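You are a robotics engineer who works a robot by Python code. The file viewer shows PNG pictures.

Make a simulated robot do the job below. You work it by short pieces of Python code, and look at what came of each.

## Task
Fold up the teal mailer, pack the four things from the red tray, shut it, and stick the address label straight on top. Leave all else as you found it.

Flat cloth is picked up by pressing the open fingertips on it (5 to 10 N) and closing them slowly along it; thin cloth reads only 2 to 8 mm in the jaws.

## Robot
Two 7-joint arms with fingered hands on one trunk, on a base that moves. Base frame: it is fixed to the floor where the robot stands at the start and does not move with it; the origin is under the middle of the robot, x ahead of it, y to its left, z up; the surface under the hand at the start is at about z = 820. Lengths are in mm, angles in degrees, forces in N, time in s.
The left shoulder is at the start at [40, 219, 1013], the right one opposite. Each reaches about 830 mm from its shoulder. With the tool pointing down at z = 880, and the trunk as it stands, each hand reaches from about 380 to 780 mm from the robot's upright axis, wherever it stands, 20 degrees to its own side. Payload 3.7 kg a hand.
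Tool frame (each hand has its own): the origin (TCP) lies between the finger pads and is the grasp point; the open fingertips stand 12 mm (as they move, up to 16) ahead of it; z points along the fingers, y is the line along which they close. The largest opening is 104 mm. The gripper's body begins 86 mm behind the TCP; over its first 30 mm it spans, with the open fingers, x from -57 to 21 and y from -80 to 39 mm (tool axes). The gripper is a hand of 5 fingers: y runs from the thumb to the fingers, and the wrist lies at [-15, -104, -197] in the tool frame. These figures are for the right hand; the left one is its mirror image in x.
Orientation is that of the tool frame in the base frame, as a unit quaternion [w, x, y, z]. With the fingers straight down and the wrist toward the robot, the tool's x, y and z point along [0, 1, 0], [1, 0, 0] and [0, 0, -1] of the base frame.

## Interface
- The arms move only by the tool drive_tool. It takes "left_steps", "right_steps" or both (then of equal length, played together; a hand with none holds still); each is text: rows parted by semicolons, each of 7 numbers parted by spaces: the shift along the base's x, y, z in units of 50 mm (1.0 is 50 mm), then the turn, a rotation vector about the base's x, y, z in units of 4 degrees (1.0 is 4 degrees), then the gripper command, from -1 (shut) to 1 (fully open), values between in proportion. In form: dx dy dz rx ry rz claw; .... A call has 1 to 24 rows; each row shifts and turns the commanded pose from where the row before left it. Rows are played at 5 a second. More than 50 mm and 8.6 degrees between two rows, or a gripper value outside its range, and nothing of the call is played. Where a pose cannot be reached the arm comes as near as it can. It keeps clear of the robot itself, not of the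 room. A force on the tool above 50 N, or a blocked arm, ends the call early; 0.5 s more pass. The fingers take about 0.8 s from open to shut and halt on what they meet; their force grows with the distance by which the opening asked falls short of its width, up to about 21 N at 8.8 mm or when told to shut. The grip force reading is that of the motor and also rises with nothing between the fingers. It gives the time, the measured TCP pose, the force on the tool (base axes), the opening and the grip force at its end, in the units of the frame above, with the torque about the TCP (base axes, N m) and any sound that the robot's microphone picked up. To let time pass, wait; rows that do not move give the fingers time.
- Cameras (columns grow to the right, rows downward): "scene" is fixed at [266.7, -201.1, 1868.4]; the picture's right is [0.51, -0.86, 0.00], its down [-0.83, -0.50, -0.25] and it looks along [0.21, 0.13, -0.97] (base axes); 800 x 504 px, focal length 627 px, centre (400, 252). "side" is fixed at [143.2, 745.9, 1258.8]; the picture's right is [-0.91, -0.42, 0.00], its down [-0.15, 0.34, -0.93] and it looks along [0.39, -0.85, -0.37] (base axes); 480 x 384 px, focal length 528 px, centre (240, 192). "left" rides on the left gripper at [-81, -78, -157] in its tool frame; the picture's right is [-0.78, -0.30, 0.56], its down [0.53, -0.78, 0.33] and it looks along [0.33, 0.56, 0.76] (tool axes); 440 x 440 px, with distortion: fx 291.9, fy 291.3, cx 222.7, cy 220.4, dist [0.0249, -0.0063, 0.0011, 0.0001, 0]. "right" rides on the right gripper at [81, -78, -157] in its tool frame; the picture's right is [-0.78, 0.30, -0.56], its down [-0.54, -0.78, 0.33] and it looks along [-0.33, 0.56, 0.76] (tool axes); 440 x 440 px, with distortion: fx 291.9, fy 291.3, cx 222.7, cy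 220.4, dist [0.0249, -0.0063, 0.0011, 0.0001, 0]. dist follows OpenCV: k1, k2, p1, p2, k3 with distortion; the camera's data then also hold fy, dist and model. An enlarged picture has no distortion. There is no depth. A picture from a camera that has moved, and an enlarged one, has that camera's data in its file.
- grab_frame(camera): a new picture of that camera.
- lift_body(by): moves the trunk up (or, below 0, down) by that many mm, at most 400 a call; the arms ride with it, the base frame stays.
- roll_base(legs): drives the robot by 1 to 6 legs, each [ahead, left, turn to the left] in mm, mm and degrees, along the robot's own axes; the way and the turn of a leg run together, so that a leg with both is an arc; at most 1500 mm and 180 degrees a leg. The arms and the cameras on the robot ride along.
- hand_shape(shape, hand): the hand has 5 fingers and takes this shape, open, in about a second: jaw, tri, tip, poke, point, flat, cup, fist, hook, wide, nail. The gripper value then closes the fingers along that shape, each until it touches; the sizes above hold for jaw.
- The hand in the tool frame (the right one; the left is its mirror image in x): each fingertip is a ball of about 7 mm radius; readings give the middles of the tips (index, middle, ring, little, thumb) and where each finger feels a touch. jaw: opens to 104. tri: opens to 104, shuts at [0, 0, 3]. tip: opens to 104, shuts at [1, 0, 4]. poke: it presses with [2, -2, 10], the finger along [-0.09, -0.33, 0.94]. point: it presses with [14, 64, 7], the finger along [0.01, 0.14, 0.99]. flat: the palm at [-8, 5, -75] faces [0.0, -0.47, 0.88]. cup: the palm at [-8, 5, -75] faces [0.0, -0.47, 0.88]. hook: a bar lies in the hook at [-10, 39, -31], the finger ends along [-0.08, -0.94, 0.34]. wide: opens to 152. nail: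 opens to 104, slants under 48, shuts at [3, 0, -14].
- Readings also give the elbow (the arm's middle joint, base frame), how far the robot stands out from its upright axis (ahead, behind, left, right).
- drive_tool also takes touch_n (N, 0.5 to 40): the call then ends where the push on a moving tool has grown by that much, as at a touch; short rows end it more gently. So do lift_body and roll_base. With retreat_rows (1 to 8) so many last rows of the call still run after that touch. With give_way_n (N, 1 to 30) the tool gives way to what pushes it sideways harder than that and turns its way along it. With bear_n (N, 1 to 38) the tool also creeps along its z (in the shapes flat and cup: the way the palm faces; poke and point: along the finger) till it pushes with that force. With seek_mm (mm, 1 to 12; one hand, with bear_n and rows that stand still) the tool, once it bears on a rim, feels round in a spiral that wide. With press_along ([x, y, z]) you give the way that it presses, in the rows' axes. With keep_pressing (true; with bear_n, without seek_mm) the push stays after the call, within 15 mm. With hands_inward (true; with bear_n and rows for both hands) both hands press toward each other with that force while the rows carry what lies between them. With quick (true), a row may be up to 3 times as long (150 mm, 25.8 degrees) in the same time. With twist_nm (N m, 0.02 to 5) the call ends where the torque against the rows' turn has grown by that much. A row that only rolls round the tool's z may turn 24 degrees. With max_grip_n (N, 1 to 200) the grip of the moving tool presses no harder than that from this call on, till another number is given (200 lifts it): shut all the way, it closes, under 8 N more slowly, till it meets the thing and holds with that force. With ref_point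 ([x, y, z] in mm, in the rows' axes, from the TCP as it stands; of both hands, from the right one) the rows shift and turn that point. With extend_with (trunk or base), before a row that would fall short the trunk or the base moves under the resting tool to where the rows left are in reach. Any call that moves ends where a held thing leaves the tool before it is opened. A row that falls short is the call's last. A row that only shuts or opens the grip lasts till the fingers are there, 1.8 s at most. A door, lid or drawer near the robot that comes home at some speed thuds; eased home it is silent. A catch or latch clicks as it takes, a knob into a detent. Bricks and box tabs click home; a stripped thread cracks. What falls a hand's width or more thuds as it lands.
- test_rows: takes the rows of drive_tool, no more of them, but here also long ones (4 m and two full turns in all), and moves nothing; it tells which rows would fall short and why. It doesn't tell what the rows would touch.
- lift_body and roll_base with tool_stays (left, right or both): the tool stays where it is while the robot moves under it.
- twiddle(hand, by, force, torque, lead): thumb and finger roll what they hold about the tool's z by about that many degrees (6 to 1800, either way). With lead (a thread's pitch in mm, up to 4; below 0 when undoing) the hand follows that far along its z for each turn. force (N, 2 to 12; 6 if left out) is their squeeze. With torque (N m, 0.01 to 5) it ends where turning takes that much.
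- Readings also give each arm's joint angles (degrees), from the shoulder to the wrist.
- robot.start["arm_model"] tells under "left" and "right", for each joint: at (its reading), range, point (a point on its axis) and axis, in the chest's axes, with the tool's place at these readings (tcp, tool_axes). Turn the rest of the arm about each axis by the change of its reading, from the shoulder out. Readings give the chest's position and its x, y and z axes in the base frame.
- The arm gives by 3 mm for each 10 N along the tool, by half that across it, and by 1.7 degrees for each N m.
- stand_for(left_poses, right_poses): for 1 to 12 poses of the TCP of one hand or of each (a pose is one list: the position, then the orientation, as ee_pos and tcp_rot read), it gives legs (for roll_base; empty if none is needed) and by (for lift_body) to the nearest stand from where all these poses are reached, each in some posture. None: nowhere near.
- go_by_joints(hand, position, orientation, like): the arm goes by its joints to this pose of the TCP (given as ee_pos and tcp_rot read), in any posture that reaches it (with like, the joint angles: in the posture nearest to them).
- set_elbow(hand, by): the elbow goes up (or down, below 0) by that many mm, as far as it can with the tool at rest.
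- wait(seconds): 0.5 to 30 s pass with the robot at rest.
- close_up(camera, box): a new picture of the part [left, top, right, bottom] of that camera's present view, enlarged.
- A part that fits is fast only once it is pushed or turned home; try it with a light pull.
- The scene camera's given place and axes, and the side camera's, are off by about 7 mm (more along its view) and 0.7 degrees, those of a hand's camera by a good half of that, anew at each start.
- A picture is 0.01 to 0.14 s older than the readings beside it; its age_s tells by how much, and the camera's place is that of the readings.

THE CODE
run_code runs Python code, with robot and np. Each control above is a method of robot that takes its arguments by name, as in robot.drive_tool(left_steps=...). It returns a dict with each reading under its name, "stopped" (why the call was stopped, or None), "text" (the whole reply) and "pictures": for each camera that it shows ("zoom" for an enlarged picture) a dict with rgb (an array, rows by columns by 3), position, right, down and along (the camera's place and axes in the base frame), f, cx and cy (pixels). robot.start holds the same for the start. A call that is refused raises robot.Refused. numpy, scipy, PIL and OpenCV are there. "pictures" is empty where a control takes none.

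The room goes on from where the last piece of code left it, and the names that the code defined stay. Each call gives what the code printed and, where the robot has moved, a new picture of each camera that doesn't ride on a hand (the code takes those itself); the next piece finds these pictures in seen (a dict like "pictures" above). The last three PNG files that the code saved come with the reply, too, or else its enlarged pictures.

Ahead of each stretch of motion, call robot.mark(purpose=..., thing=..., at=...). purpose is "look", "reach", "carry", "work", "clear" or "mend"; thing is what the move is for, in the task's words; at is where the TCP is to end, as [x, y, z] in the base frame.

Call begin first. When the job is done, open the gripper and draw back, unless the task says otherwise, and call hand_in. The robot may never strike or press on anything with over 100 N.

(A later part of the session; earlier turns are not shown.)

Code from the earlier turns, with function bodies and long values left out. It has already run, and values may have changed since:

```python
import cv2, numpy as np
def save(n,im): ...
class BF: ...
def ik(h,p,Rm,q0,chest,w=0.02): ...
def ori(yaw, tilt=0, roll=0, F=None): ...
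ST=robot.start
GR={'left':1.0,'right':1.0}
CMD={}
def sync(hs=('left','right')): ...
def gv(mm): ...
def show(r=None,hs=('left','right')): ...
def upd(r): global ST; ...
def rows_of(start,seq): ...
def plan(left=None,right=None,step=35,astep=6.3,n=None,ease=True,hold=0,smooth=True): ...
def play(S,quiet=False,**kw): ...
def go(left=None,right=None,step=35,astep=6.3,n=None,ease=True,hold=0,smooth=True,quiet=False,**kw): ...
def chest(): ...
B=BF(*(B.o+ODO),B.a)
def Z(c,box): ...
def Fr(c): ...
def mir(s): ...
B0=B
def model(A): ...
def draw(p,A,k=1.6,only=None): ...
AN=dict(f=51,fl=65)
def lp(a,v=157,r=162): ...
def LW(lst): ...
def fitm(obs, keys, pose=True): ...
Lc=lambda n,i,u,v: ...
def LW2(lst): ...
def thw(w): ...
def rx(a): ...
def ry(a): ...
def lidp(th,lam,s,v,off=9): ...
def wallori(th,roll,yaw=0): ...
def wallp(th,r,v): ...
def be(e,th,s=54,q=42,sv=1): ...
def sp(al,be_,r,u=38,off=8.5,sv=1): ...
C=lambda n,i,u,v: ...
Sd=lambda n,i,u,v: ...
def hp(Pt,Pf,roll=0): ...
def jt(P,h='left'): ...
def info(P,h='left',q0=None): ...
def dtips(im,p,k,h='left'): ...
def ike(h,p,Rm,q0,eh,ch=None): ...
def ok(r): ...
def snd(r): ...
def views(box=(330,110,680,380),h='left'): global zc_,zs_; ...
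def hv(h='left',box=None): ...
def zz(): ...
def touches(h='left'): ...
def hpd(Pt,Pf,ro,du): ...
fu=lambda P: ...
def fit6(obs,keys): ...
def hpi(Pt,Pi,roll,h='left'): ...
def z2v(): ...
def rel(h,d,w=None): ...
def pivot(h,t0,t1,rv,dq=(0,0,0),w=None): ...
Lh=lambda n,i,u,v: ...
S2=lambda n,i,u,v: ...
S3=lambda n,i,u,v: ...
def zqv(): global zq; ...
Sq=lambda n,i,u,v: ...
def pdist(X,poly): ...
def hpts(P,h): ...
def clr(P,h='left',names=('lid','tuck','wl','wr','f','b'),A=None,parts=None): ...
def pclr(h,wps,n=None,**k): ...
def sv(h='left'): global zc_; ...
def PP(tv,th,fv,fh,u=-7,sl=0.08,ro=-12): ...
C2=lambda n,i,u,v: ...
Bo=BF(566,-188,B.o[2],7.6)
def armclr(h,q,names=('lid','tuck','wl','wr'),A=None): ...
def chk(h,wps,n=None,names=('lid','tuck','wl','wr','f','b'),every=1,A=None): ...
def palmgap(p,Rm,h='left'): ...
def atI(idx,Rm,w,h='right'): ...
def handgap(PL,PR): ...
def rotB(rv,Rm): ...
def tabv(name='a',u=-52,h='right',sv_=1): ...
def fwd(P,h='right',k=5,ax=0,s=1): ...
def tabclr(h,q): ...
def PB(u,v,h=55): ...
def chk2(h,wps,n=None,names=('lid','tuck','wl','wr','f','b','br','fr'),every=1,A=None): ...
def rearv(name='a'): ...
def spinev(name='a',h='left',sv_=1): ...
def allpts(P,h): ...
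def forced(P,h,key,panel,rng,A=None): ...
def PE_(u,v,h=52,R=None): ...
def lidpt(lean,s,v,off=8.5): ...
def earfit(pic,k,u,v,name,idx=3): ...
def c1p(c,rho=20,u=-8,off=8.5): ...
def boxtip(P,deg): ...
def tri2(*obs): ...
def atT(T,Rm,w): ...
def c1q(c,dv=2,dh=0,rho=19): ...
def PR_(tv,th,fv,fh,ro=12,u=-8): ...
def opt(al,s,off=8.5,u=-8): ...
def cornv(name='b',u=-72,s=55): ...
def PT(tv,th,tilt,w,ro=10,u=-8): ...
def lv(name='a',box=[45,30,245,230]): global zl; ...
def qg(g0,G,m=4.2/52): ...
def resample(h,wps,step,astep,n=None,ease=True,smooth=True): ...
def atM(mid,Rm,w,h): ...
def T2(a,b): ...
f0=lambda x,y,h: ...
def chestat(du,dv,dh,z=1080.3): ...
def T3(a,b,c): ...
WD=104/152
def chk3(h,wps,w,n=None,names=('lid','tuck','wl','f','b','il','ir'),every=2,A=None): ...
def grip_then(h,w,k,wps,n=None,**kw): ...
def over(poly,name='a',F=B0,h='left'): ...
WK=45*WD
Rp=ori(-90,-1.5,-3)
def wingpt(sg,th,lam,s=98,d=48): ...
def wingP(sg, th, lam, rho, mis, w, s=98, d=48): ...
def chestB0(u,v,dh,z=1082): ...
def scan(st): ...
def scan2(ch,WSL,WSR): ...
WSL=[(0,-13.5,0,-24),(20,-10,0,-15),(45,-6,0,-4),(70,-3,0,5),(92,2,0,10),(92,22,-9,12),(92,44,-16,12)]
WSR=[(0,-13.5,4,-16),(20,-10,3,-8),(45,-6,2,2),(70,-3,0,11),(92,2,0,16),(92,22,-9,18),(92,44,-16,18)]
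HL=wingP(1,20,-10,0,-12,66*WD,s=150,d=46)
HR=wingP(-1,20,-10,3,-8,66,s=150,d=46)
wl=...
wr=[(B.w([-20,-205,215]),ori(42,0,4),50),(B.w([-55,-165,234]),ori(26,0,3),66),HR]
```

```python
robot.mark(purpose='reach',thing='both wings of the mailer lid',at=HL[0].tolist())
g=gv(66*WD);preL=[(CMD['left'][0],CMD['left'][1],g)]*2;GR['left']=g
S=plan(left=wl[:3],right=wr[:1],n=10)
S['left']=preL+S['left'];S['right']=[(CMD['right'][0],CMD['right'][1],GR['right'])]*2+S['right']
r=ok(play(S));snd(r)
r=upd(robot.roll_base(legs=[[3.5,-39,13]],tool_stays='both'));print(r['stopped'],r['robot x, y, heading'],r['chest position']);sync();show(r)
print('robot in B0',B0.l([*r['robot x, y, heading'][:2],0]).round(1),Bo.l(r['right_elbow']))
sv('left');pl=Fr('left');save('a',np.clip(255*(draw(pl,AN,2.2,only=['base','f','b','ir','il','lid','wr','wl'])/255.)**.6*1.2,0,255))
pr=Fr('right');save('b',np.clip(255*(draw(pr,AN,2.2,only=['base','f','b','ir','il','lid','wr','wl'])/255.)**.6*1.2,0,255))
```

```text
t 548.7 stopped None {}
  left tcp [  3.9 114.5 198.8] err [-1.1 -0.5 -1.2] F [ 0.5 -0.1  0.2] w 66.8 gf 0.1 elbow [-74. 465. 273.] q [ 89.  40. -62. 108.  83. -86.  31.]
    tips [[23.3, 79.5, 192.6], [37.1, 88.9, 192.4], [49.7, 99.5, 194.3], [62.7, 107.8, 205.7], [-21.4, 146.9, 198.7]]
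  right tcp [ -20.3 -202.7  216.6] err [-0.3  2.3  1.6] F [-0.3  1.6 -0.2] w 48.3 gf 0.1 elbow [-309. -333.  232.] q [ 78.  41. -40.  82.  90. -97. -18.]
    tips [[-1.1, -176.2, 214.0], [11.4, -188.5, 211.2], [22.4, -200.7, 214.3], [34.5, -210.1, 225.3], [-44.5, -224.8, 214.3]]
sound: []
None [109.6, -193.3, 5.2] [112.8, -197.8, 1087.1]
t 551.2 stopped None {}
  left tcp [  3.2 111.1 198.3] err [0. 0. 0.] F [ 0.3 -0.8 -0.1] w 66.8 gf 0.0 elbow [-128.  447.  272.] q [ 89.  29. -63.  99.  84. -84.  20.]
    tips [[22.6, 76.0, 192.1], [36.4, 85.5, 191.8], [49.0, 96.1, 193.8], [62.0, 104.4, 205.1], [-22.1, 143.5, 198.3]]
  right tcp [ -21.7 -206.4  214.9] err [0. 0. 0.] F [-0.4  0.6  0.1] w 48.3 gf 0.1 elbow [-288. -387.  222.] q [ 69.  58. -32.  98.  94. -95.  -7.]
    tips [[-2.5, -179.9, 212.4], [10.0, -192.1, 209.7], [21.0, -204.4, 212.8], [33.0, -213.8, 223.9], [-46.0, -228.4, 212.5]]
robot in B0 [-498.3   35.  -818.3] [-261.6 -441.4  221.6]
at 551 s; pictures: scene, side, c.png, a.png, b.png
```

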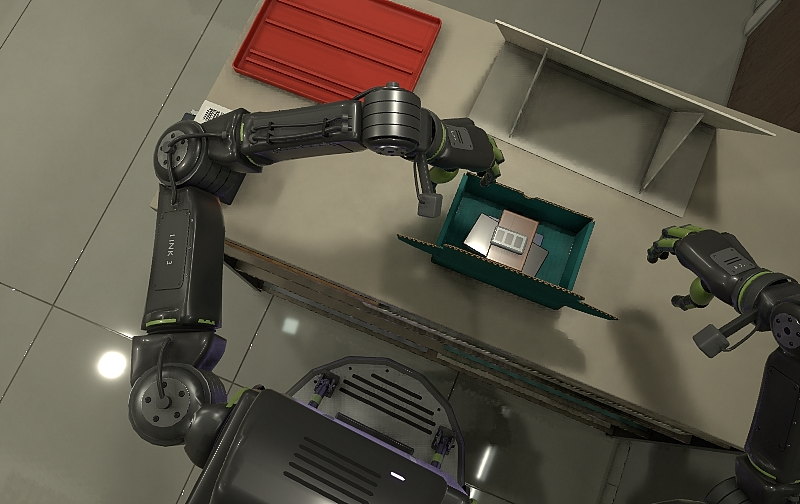

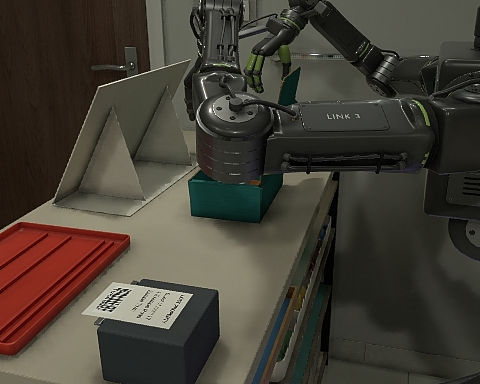

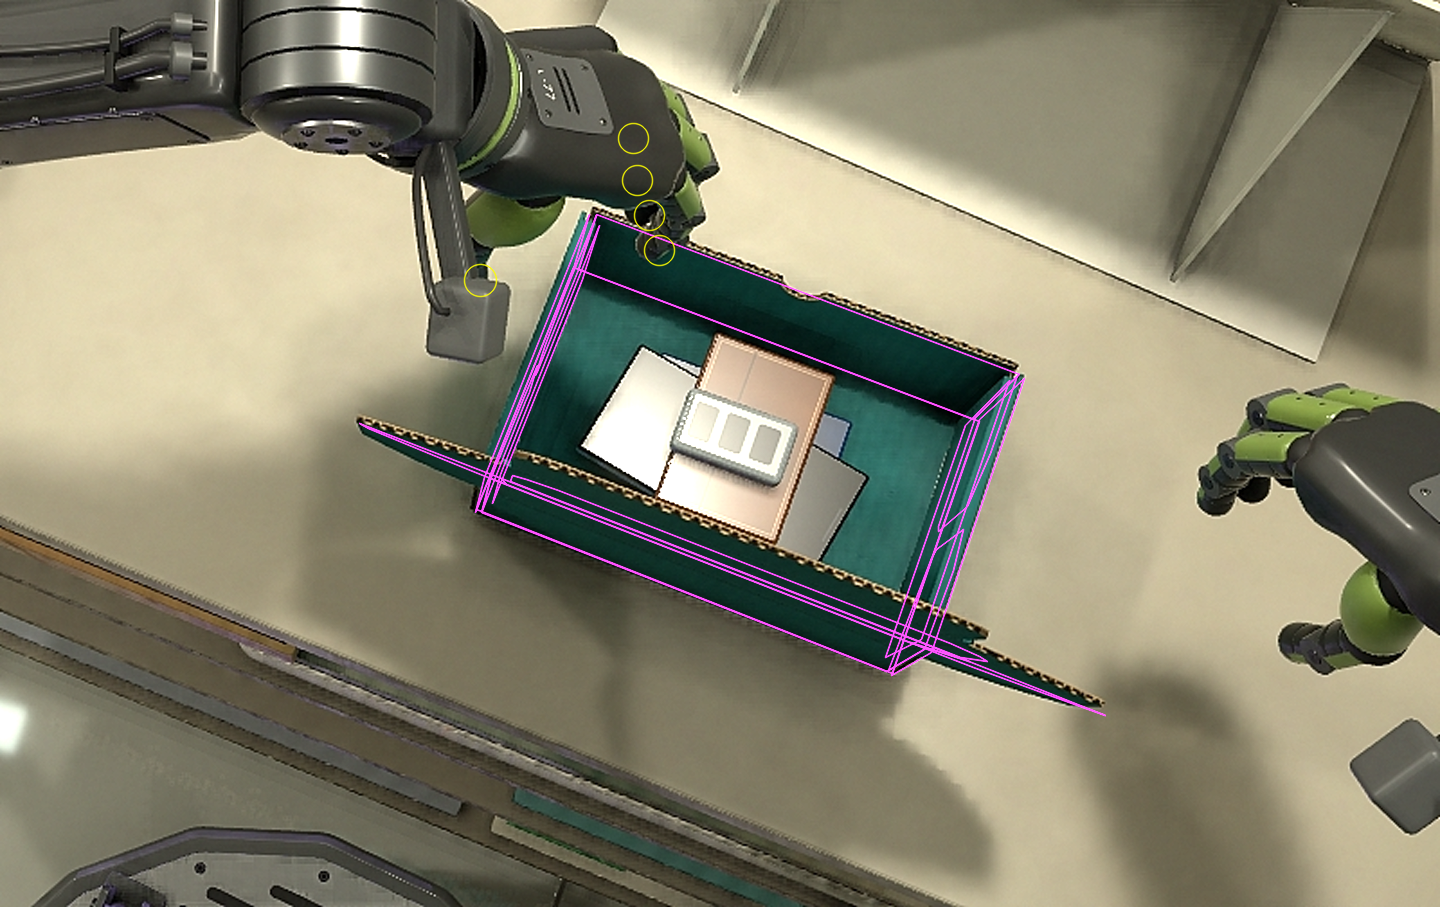

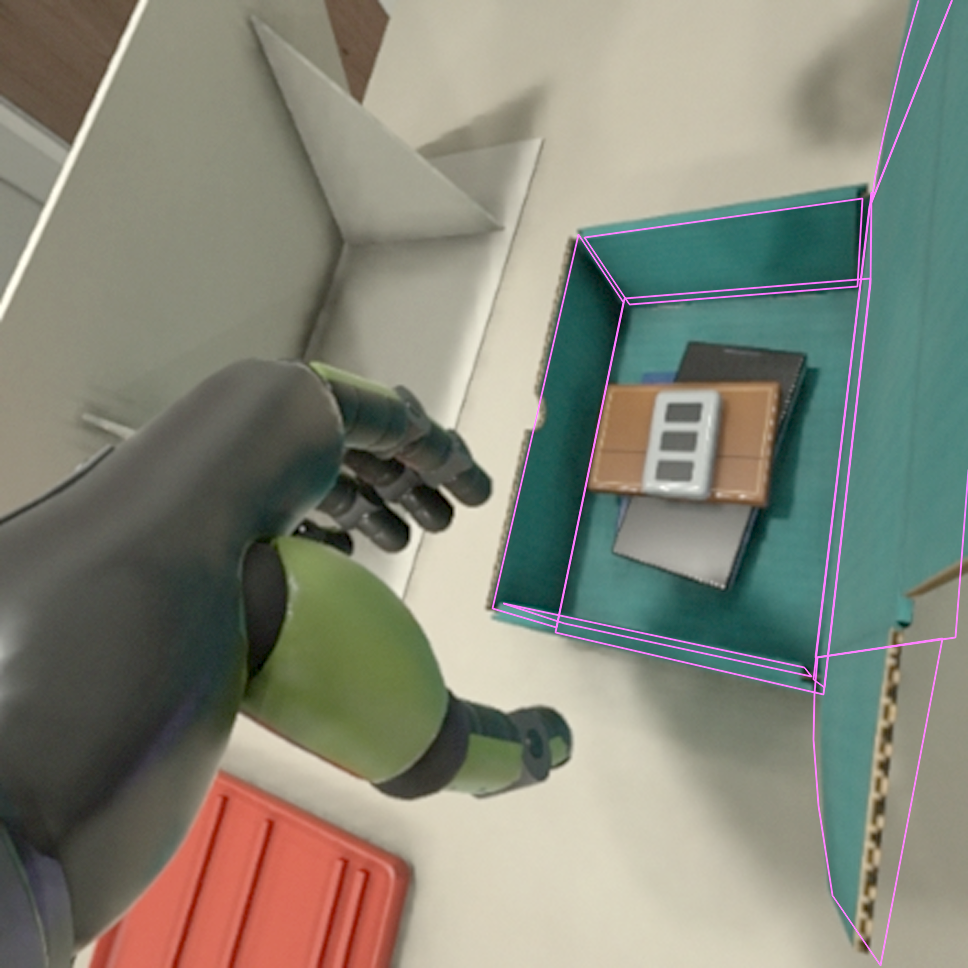

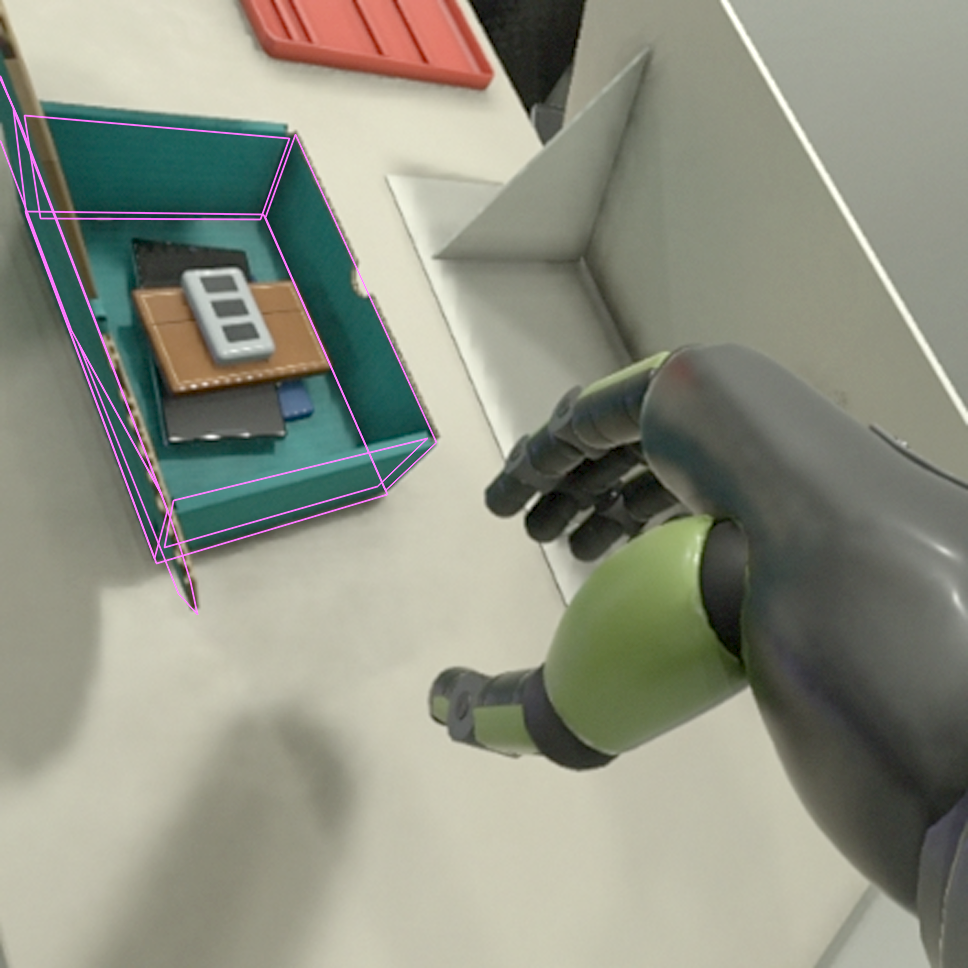

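```python
B=BF(B.o[0],B.o[1],820.3,B.a);HH=np.array([-71.7,0,77.0])
obs=[(pl,2.2,'wl',6,897,630),(pl,2.2,'wl',5,862,950),(pl,2.2,'lid',1,906,597),(pl,2.2,'f',1,490,606),(pl,2.2,'f',2,573,237),
(pr,2.2,'wr',6,110,335),(pr,2.2,'wr',5,193,600),(pr,2.2,'lid',2,100,300),(pr,2.2,'f',1,291,131),(pr,2.2,'f',2,437,440),(pr,2.2,'base',1,386,492),(pr,2.2,'base',2,157,562),(pl,2.2,'ir',3,866,190),(pl,2.2,'il',3,812,672)]
fitm(obs[:12],['lid','wl','wr','f'])
print(B.o,B.a,model(AN)['wl'].round(0),model(AN)['wr'][5].round(0))
zl=Z('left',[220,60,440,340]);save('a',np.clip(255*(draw(zl,AN,2.2,only=['base','f','b','ir','il','lid','wr','wl','or','ol'])/255.)**.6*1.2,0,255))
zr=Z('right',[0,30,260,290]);save('b',np.clip(255*(draw(zr,AN,2.2,only=['base','f','b','ir','il','lid','wr','wl','or','ol'])/255.)**.6*1.2,0,255))
```

```text
shift [-0.5  0.1  0.2] {'lid': -9.6, 'wl': -1.6, 'wr': -3.0, 'f': 87.5} res [0.8, -0.5, -0.3, 2.1, 0.7, 5.4, 0.4, 1.3, 1.5, -2.7, 0.6, -0.6, -0.3, -3.5, 2.0, 4.8, 2.5, -0.0, 0.7, -0.1, 1.1, 0.6, -0.4, 0.4]
[ 592.6 -235.2  820.3] 8.603140330249975 [[-73. 103.  80.]
 [-74. 116.  82.]
 [-75. 132.  89.]
 [-79. 151. 109.]
 [-85. 169. 139.]
 [-94. 169. 186.]
 [-96. 103. 209.]] [ -95. -169.  185.]
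at 551 s; pictures: a.png, b.png
```

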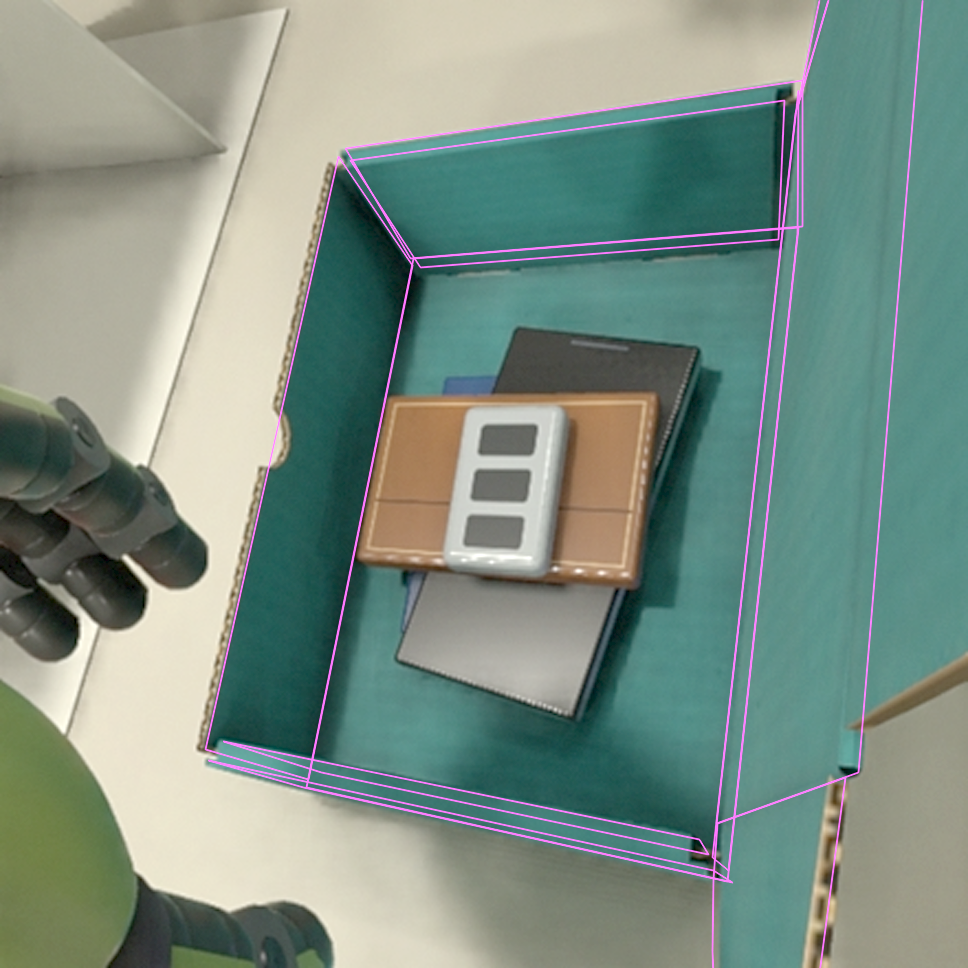

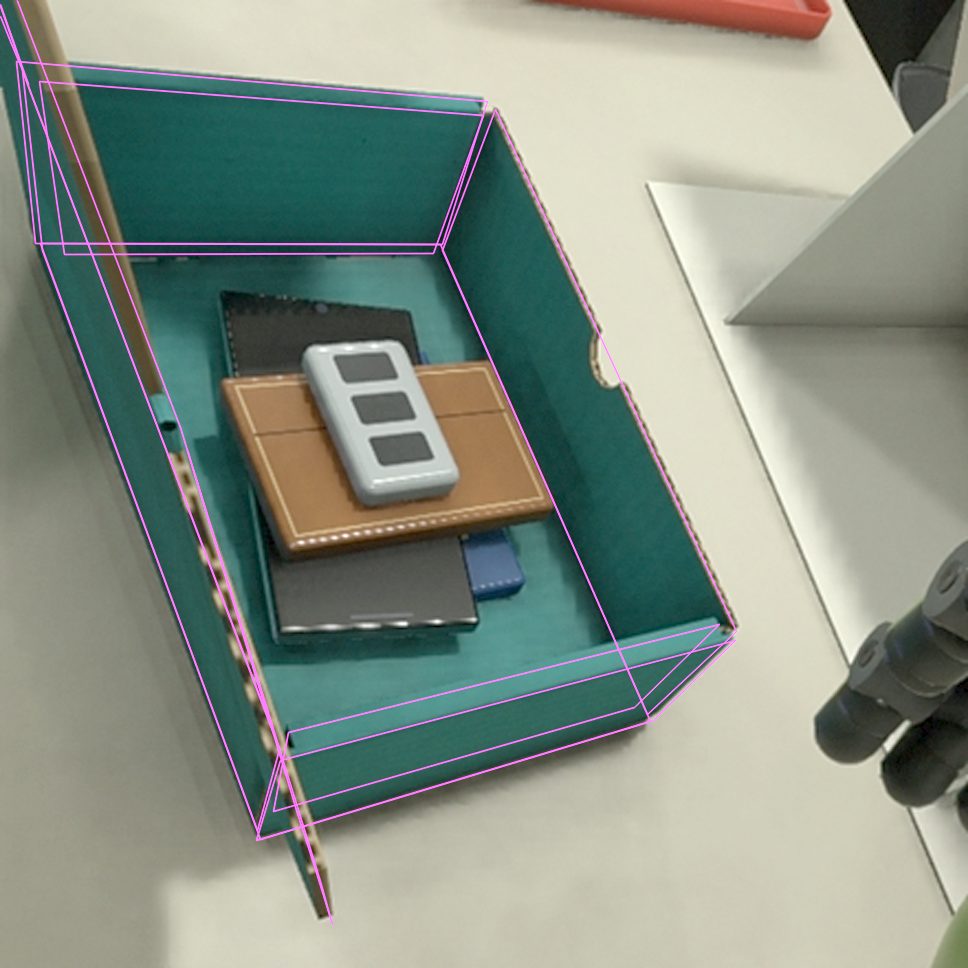

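```python
HH=np.array([-72.3,0,77.0])
def WL(th,lam,rho,mis,w,**k): return wingP(1,th,lam,rho,mis,w*WD,**{'s':101,'d':46,**k})
def WR(th,lam,rho,mis,w,**k): return wingP(-1,th,lam,rho,mis,w,**{'s':101,'d':46,**k})
wl=[(B.w([-35,143,218]),ori(-30,-4,0),66*WD),WL(20,-8,0,-11,66,s=136),WL(20,-8,0,-11,66,s=118),WL(20,-8,0,-11,66)]
wr=[(B.w([-48,-165,220]),ori(28,0,3),66),WR(20,-8,3,-8,66,s=136),WR(20,-8,3,-8,66,s=118),WR(20,-8,3,-8,66)]
chk3('left',wl,66,n=11,every=2,names=('lid','tuck','wl'))
chk3('right',wr,66,n=11,every=2,names=('lid','tuck','wr'))
S=plan(left=wl,right=wr,n=11)
t_=robot.test_rows(**{h+'_steps':';'.join(rows_of(CMD[h],s)) for h,s in S.items()});print(t_['text'])
```

```text
0 [  3. 117. 201.] [(63, 'thumb', 'wl'), (68, 'cam', 'tuck')] (136, 'tuck') elb [-158.  377.  276.] [89, 30, -63, 100, 83, -85, 24] e0
2 [ -6. 129. 210.] [(54, 'thumb', 'wl'), (72, 'thumb', 'lid')] (139, 'tuck') elb [-162.  386.  284.] [91, 31, -63, 104, 81, -88, 32] e0
4 [-22. 140. 217.] [(39, 'thumb', 'wl'), (64, 'thumb', 'lid')] (139, 'tuck') elb [-167.  393.  294.] [93, 33, -64, 110, 79, -92, 44] e0
6 [-50. 144. 218.] [(21, 'thumb', 'wl'), (52, 'thumb', 'lid')] (133, 'tuck') elb [-167.  391.  306.] [96, 33, -65, 117, 78, -97, 57] e0
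8 [-75. 146. 216.] [(23, 'thumb', 'wl'), (41, 'palm', 'tuck')] (132, 'tuck') elb [-164.  382.  318.] [98, 31, -66, 122, 78, -103, 69] e0
10 [-71. 146. 182.] [(7, 'thumb', 'wl'), (31, 'palm', 'tuck')] (104, 'tuck') elb [-164.  387.  298.] [94, 32, -69, 124, 73, -100, 70] e0
0 [ -24. -199.  215.] [(65, 'thumb', 'wr'), (92, 'fing', 'wr')] (184, 'wr') elb [-306. -462.  222.] [69, 58, -32, 101, 93, -94, -4] e0
2 [ -32. -184.  218.] [(49, 'thumb', 'wr'), (87, 'fing', 'wr')] (176, 'tuck') elb [-307. -463.  224.] [70, 59, -33, 106, 91, -94, 5] e0
4 [ -45. -168.  220.] [(31, 'thumb', 'wr'), (76, 'fing', 'wr')] (159, 'tuck') elb [-308. -464.  227.] [70, 59, -33, 112, 88, -94, 15] e0
6 [ -68. -151.  219.] [(21, 'thumb', 'wr'), (55, 'fing', 'wr')] (143, 'tuck') elb [-309. -465.  231.] [72, 60, -34, 121, 85, -97, 27] e0
8 [ -74. -146.  207.] [(14, 'thumb', 'wr'), (41, 'palm', 'tuck')] (130, 'tuck') elb [-311. -466.  229.] [71, 60, -35, 124, 82, -97, 32] e0
10 [ -71. -146.  182.] [(6, 'thumb', 'wr'), (34, 'palm', 'tuck')] (112, 'tuck') elb [-322. -470.  219.] [67, 62, -36, 126, 79, -93, 32] e0
every row is in reach
left fingertips at the last pose, as now bent (base frame): [[539.0, -114.0, 997.0], [544.0, -97.0, 997.0], [546.0, -82.0, 1002.0], [551.0, -68.0, 1015.0], [461.0, -92.0, 1002.0]]
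right fingertips at the last pose, as now bent (base frame): [[570.0, -368.0, 999.0], [578.0, -383.0, 999.0], [587.0, -397.0, 1003.0], [596.0, -409.0, 1015.0], [516.0, -405.0, 1001.0]]
at 551 s; pictures: scene, side
```

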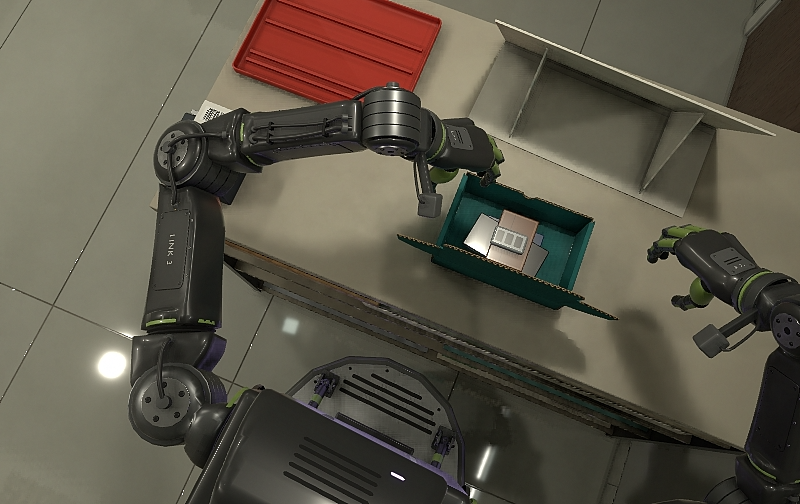

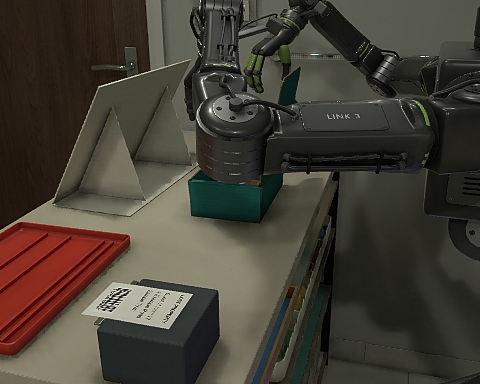

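```python
robot.mark(purpose='reach',thing='both wings of the mailer lid',at=wl[-1][0].tolist())
r=go(left=wl,right=wr,n=13);snd(r);print(Bo.l(r['right_elbow']))
def both(only=['lid','wr','wl','ir','il','f']):
    global pl,pr
    pl=Fr('left');save('a',np.clip(255*(dtips(draw(pl,AN,2.2,only=only),pl,2.2,'left')/255.)**.6*1.2,0,255))
    pr=Fr('right');save('b',np.clip(255*(dtips(draw(pr,AN,2.2,only=only),pr,2.2,'right')/255.)**.6*1.2,0,255))
both()
```

```text
t 554.9 stopped None {}
  left tcp [-69.3 145.9 181.8] err [ 1.3  0.3 -0.6] F [0.  0.  0.5] w 66.8 gf 0.1 elbow [-134.  466.  307.] q [ 97.  33. -72. 124.  74. -98.  71.]
    tips [[-34.1, 127.1, 175.4], [-27.4, 142.3, 176.9], [-22.4, 157.7, 180.6], [-16.4, 170.5, 193.6], [-107.9, 160.0, 181.3]]
  right tcp [ -69.8 -144.2  183.5] err [0.9 1.6 1.1] F [ 0.3 -0.   0.2] w 67.9 gf 0.0 elbow [-301. -392.  217.] q [ 67.  61. -36. 125.  79. -93.  32.]
    tips [[-33.9, -125.5, 178.2], [-28.8, -140.9, 179.0], [-22.5, -156.9, 182.5], [-14.1, -169.0, 194.5], [-108.3, -158.2, 181.3]]
sound: []
[-274.1 -447.9  218.7]
at 555 s; pictures: scene, side, a.png, b.png
```

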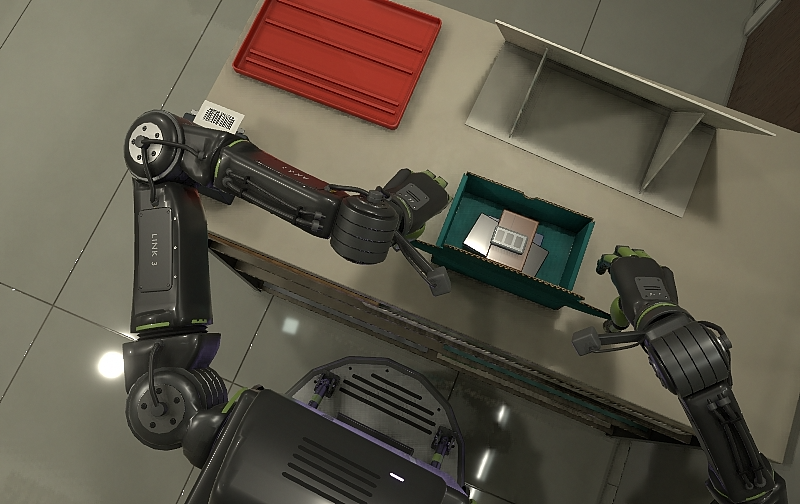

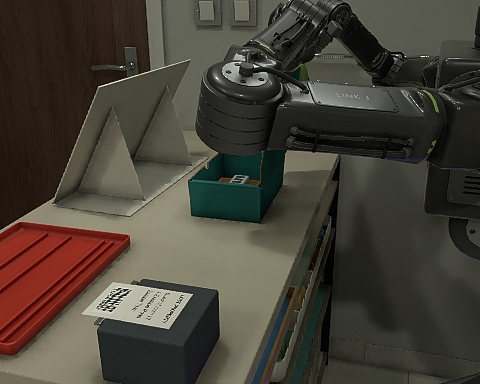

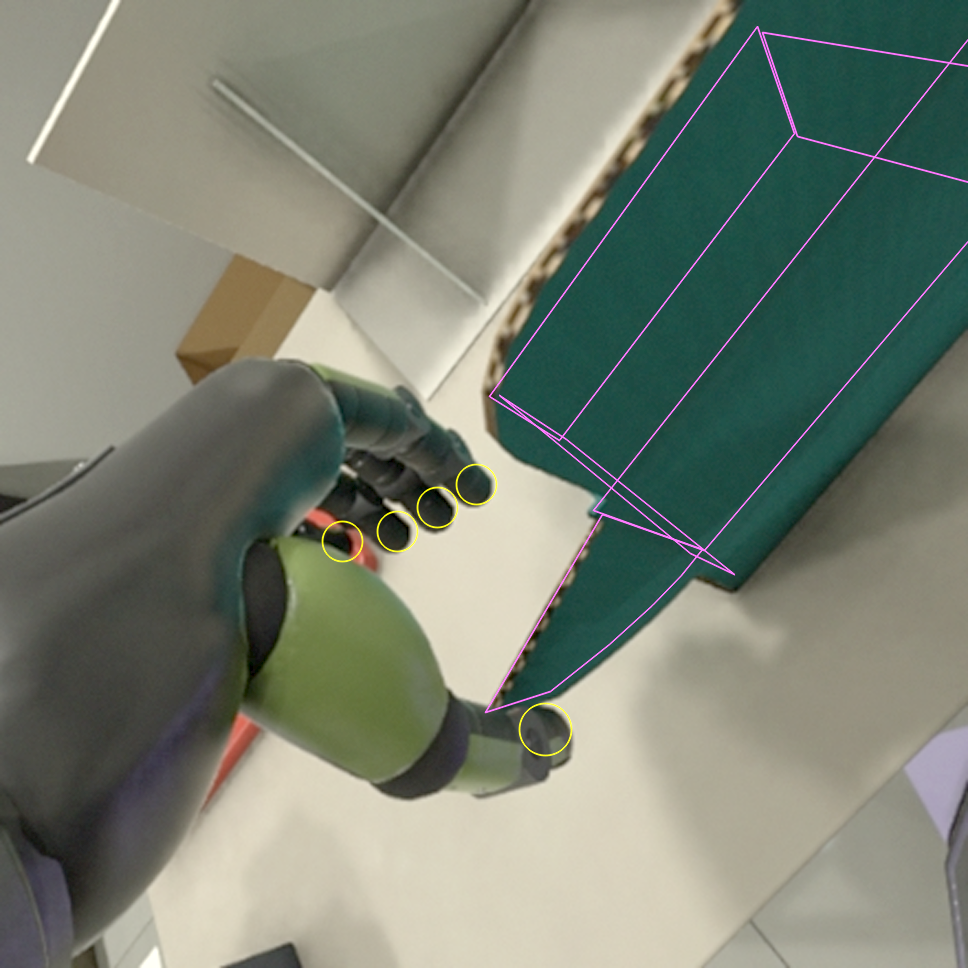

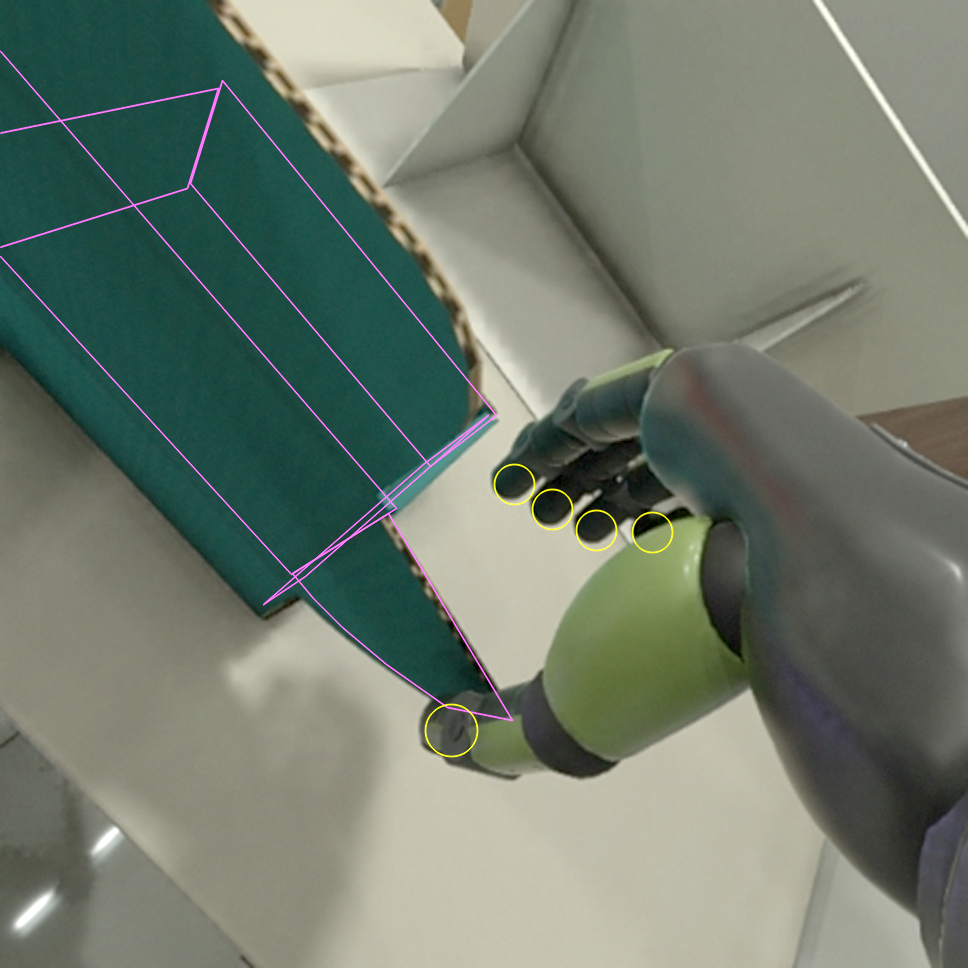

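```python
GR['left']=GR['right']=-1.0
S={'left':[(wl[-1][0]+B.R@[0,0,-1],wl[-1][1],-1.0)]*5,'right':[(wr[-1][0]+B.R@[0,-1,-2],wr[-1][1],-1.0)]*5}
r=play(S,max_grip_n=9);snd(r);touches('left');touches('right')
AN.update(wl=20,wr=20,lid=-8);both()
```

```text
t 556.4 stopped None {'left_mean force': [-0.35, 0.08, -0.21], 'right_mean force': [0.02, -0.01, 0.1]}
  left tcp [-70.6 146.4 182.1] err [0.1 0.8 0.7] F [ 0.1  0.3 -0.2] w 28.0 gf 0.0 elbow [-135.  466.  308.] q [ 97.  33. -72. 124.  74. -98.  71.]
    tips [[-54.4, 134.2, 176.3], [-49.8, 150.5, 177.2], [-41.2, 164.2, 182.3], [-36.5, 178.0, 194.6], [-94.4, 156.3, 180.6]]
  right tcp [ -70.  -145.9  179.3] err [ 0.8  0.9 -1.1] F [-0.8  0.1  0. ] w 27.6 gf 0.0 elbow [-307. -391.  220.] q [ 66.  62. -36. 126.  79. -93.  32.]
    tips [[-51.4, -133.0, 174.0], [-50.3, -150.4, 175.6], [-42.2, -164.4, 178.4], [-34.2, -177.3, 190.2], [-95.1, -154.5, 175.7]]
sound: []
at 557 s; pictures: scene, side, a.png, b.png
```

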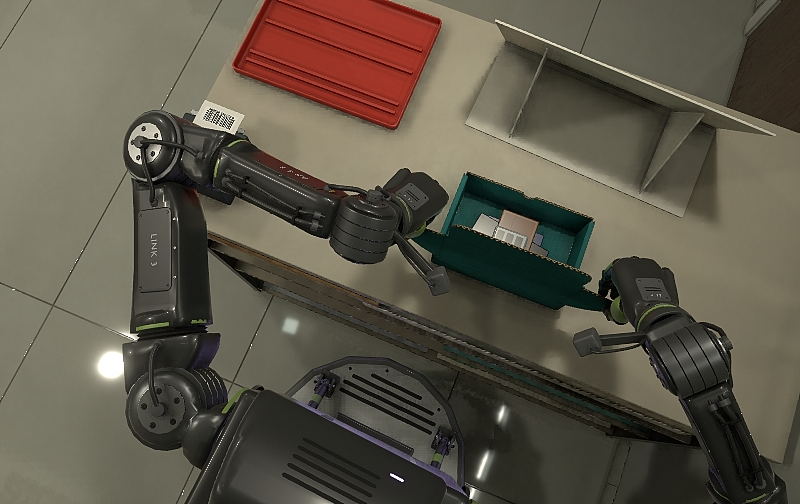

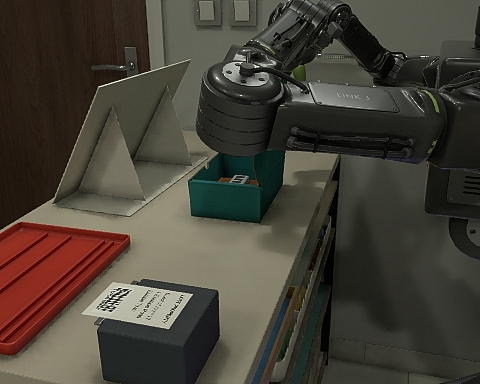

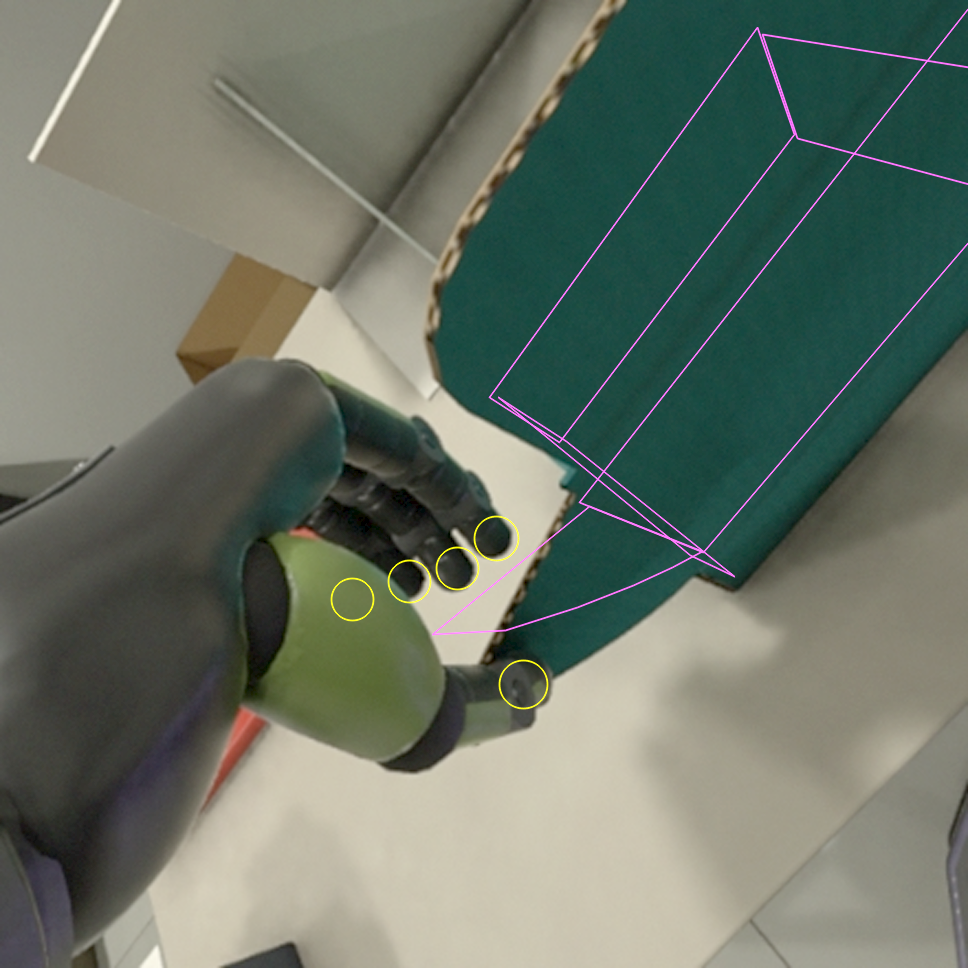

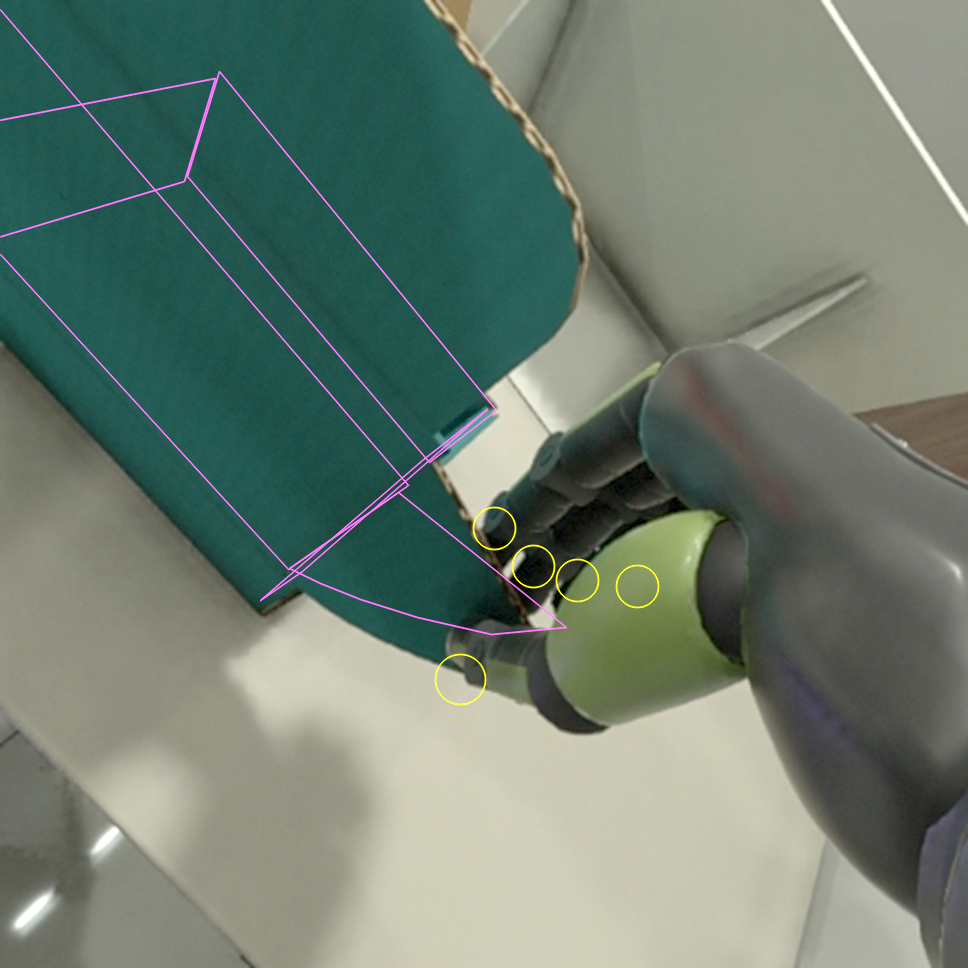

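```python
S={h:[(CMD[h][0],CMD[h][1],-1.0)]*4 for h in('left','right')}
r=play(S);snd(r);touches('left');touches('right');both()
```

```text
t 558.5 stopped None {'left_mean force': [-0.67, 0.6, -0.09], 'left_touch': [[-7.7, 0.0, 4.1], [8.8, -3.9, 3.7], None, None, [1.2, -5.9, 3.4]], 'right_mean force': [0.13, -0.28, 0.24], 'right_touch': [[6.5, -1.2, 4.1], [-8.5, -5.7, 3.1], None, None, [-0.5, -7.5, 1.7]]}
  left tcp [-70.6 146.5 182. ] err [0.1 0.9 0.6] F [-1.1  1.3 -0.7] w 0.0 gf 7.6 elbow [-135.  466.  308.] q [ 97.  33. -72. 124.  74. -98.  71.]
    tips [[-68.6, 139.4, 177.4], [-66.2, 156.2, 179.5], [-61.0, 171.6, 183.5], [-55.4, 185.2, 195.9], [-80.6, 150.0, 179.5]]
  right tcp [ -69.8 -146.1  179.3] err [ 0.9  0.7 -1.1] F [ 1.3 -0.3 -0.8] w 0.0 gf 7.9 elbow [-307. -391.  220.] q [ 66.  62. -36. 126.  79. -93.  32.]
    tips [[-68.8, -139.0, 175.0], [-66.3, -156.4, 175.8], [-60.0, -172.1, 179.0], [-54.1, -186.3, 191.1], [-80.6, -149.9, 176.1]]
sound: []
touch 0 [-73.4 139.5 177.5]
touch 1 [-71.4 156.3 179. ]
touch 4 [-75.8 149.8 179. ]
touch 0 [ -73.2 -140.4  175.3]
touch 1 [ -72.3 -156.   176.2]
touch 4 [ -76.7 -149.1  177.7]
at 558 s; pictures: scene, side, a.png, b.png
```

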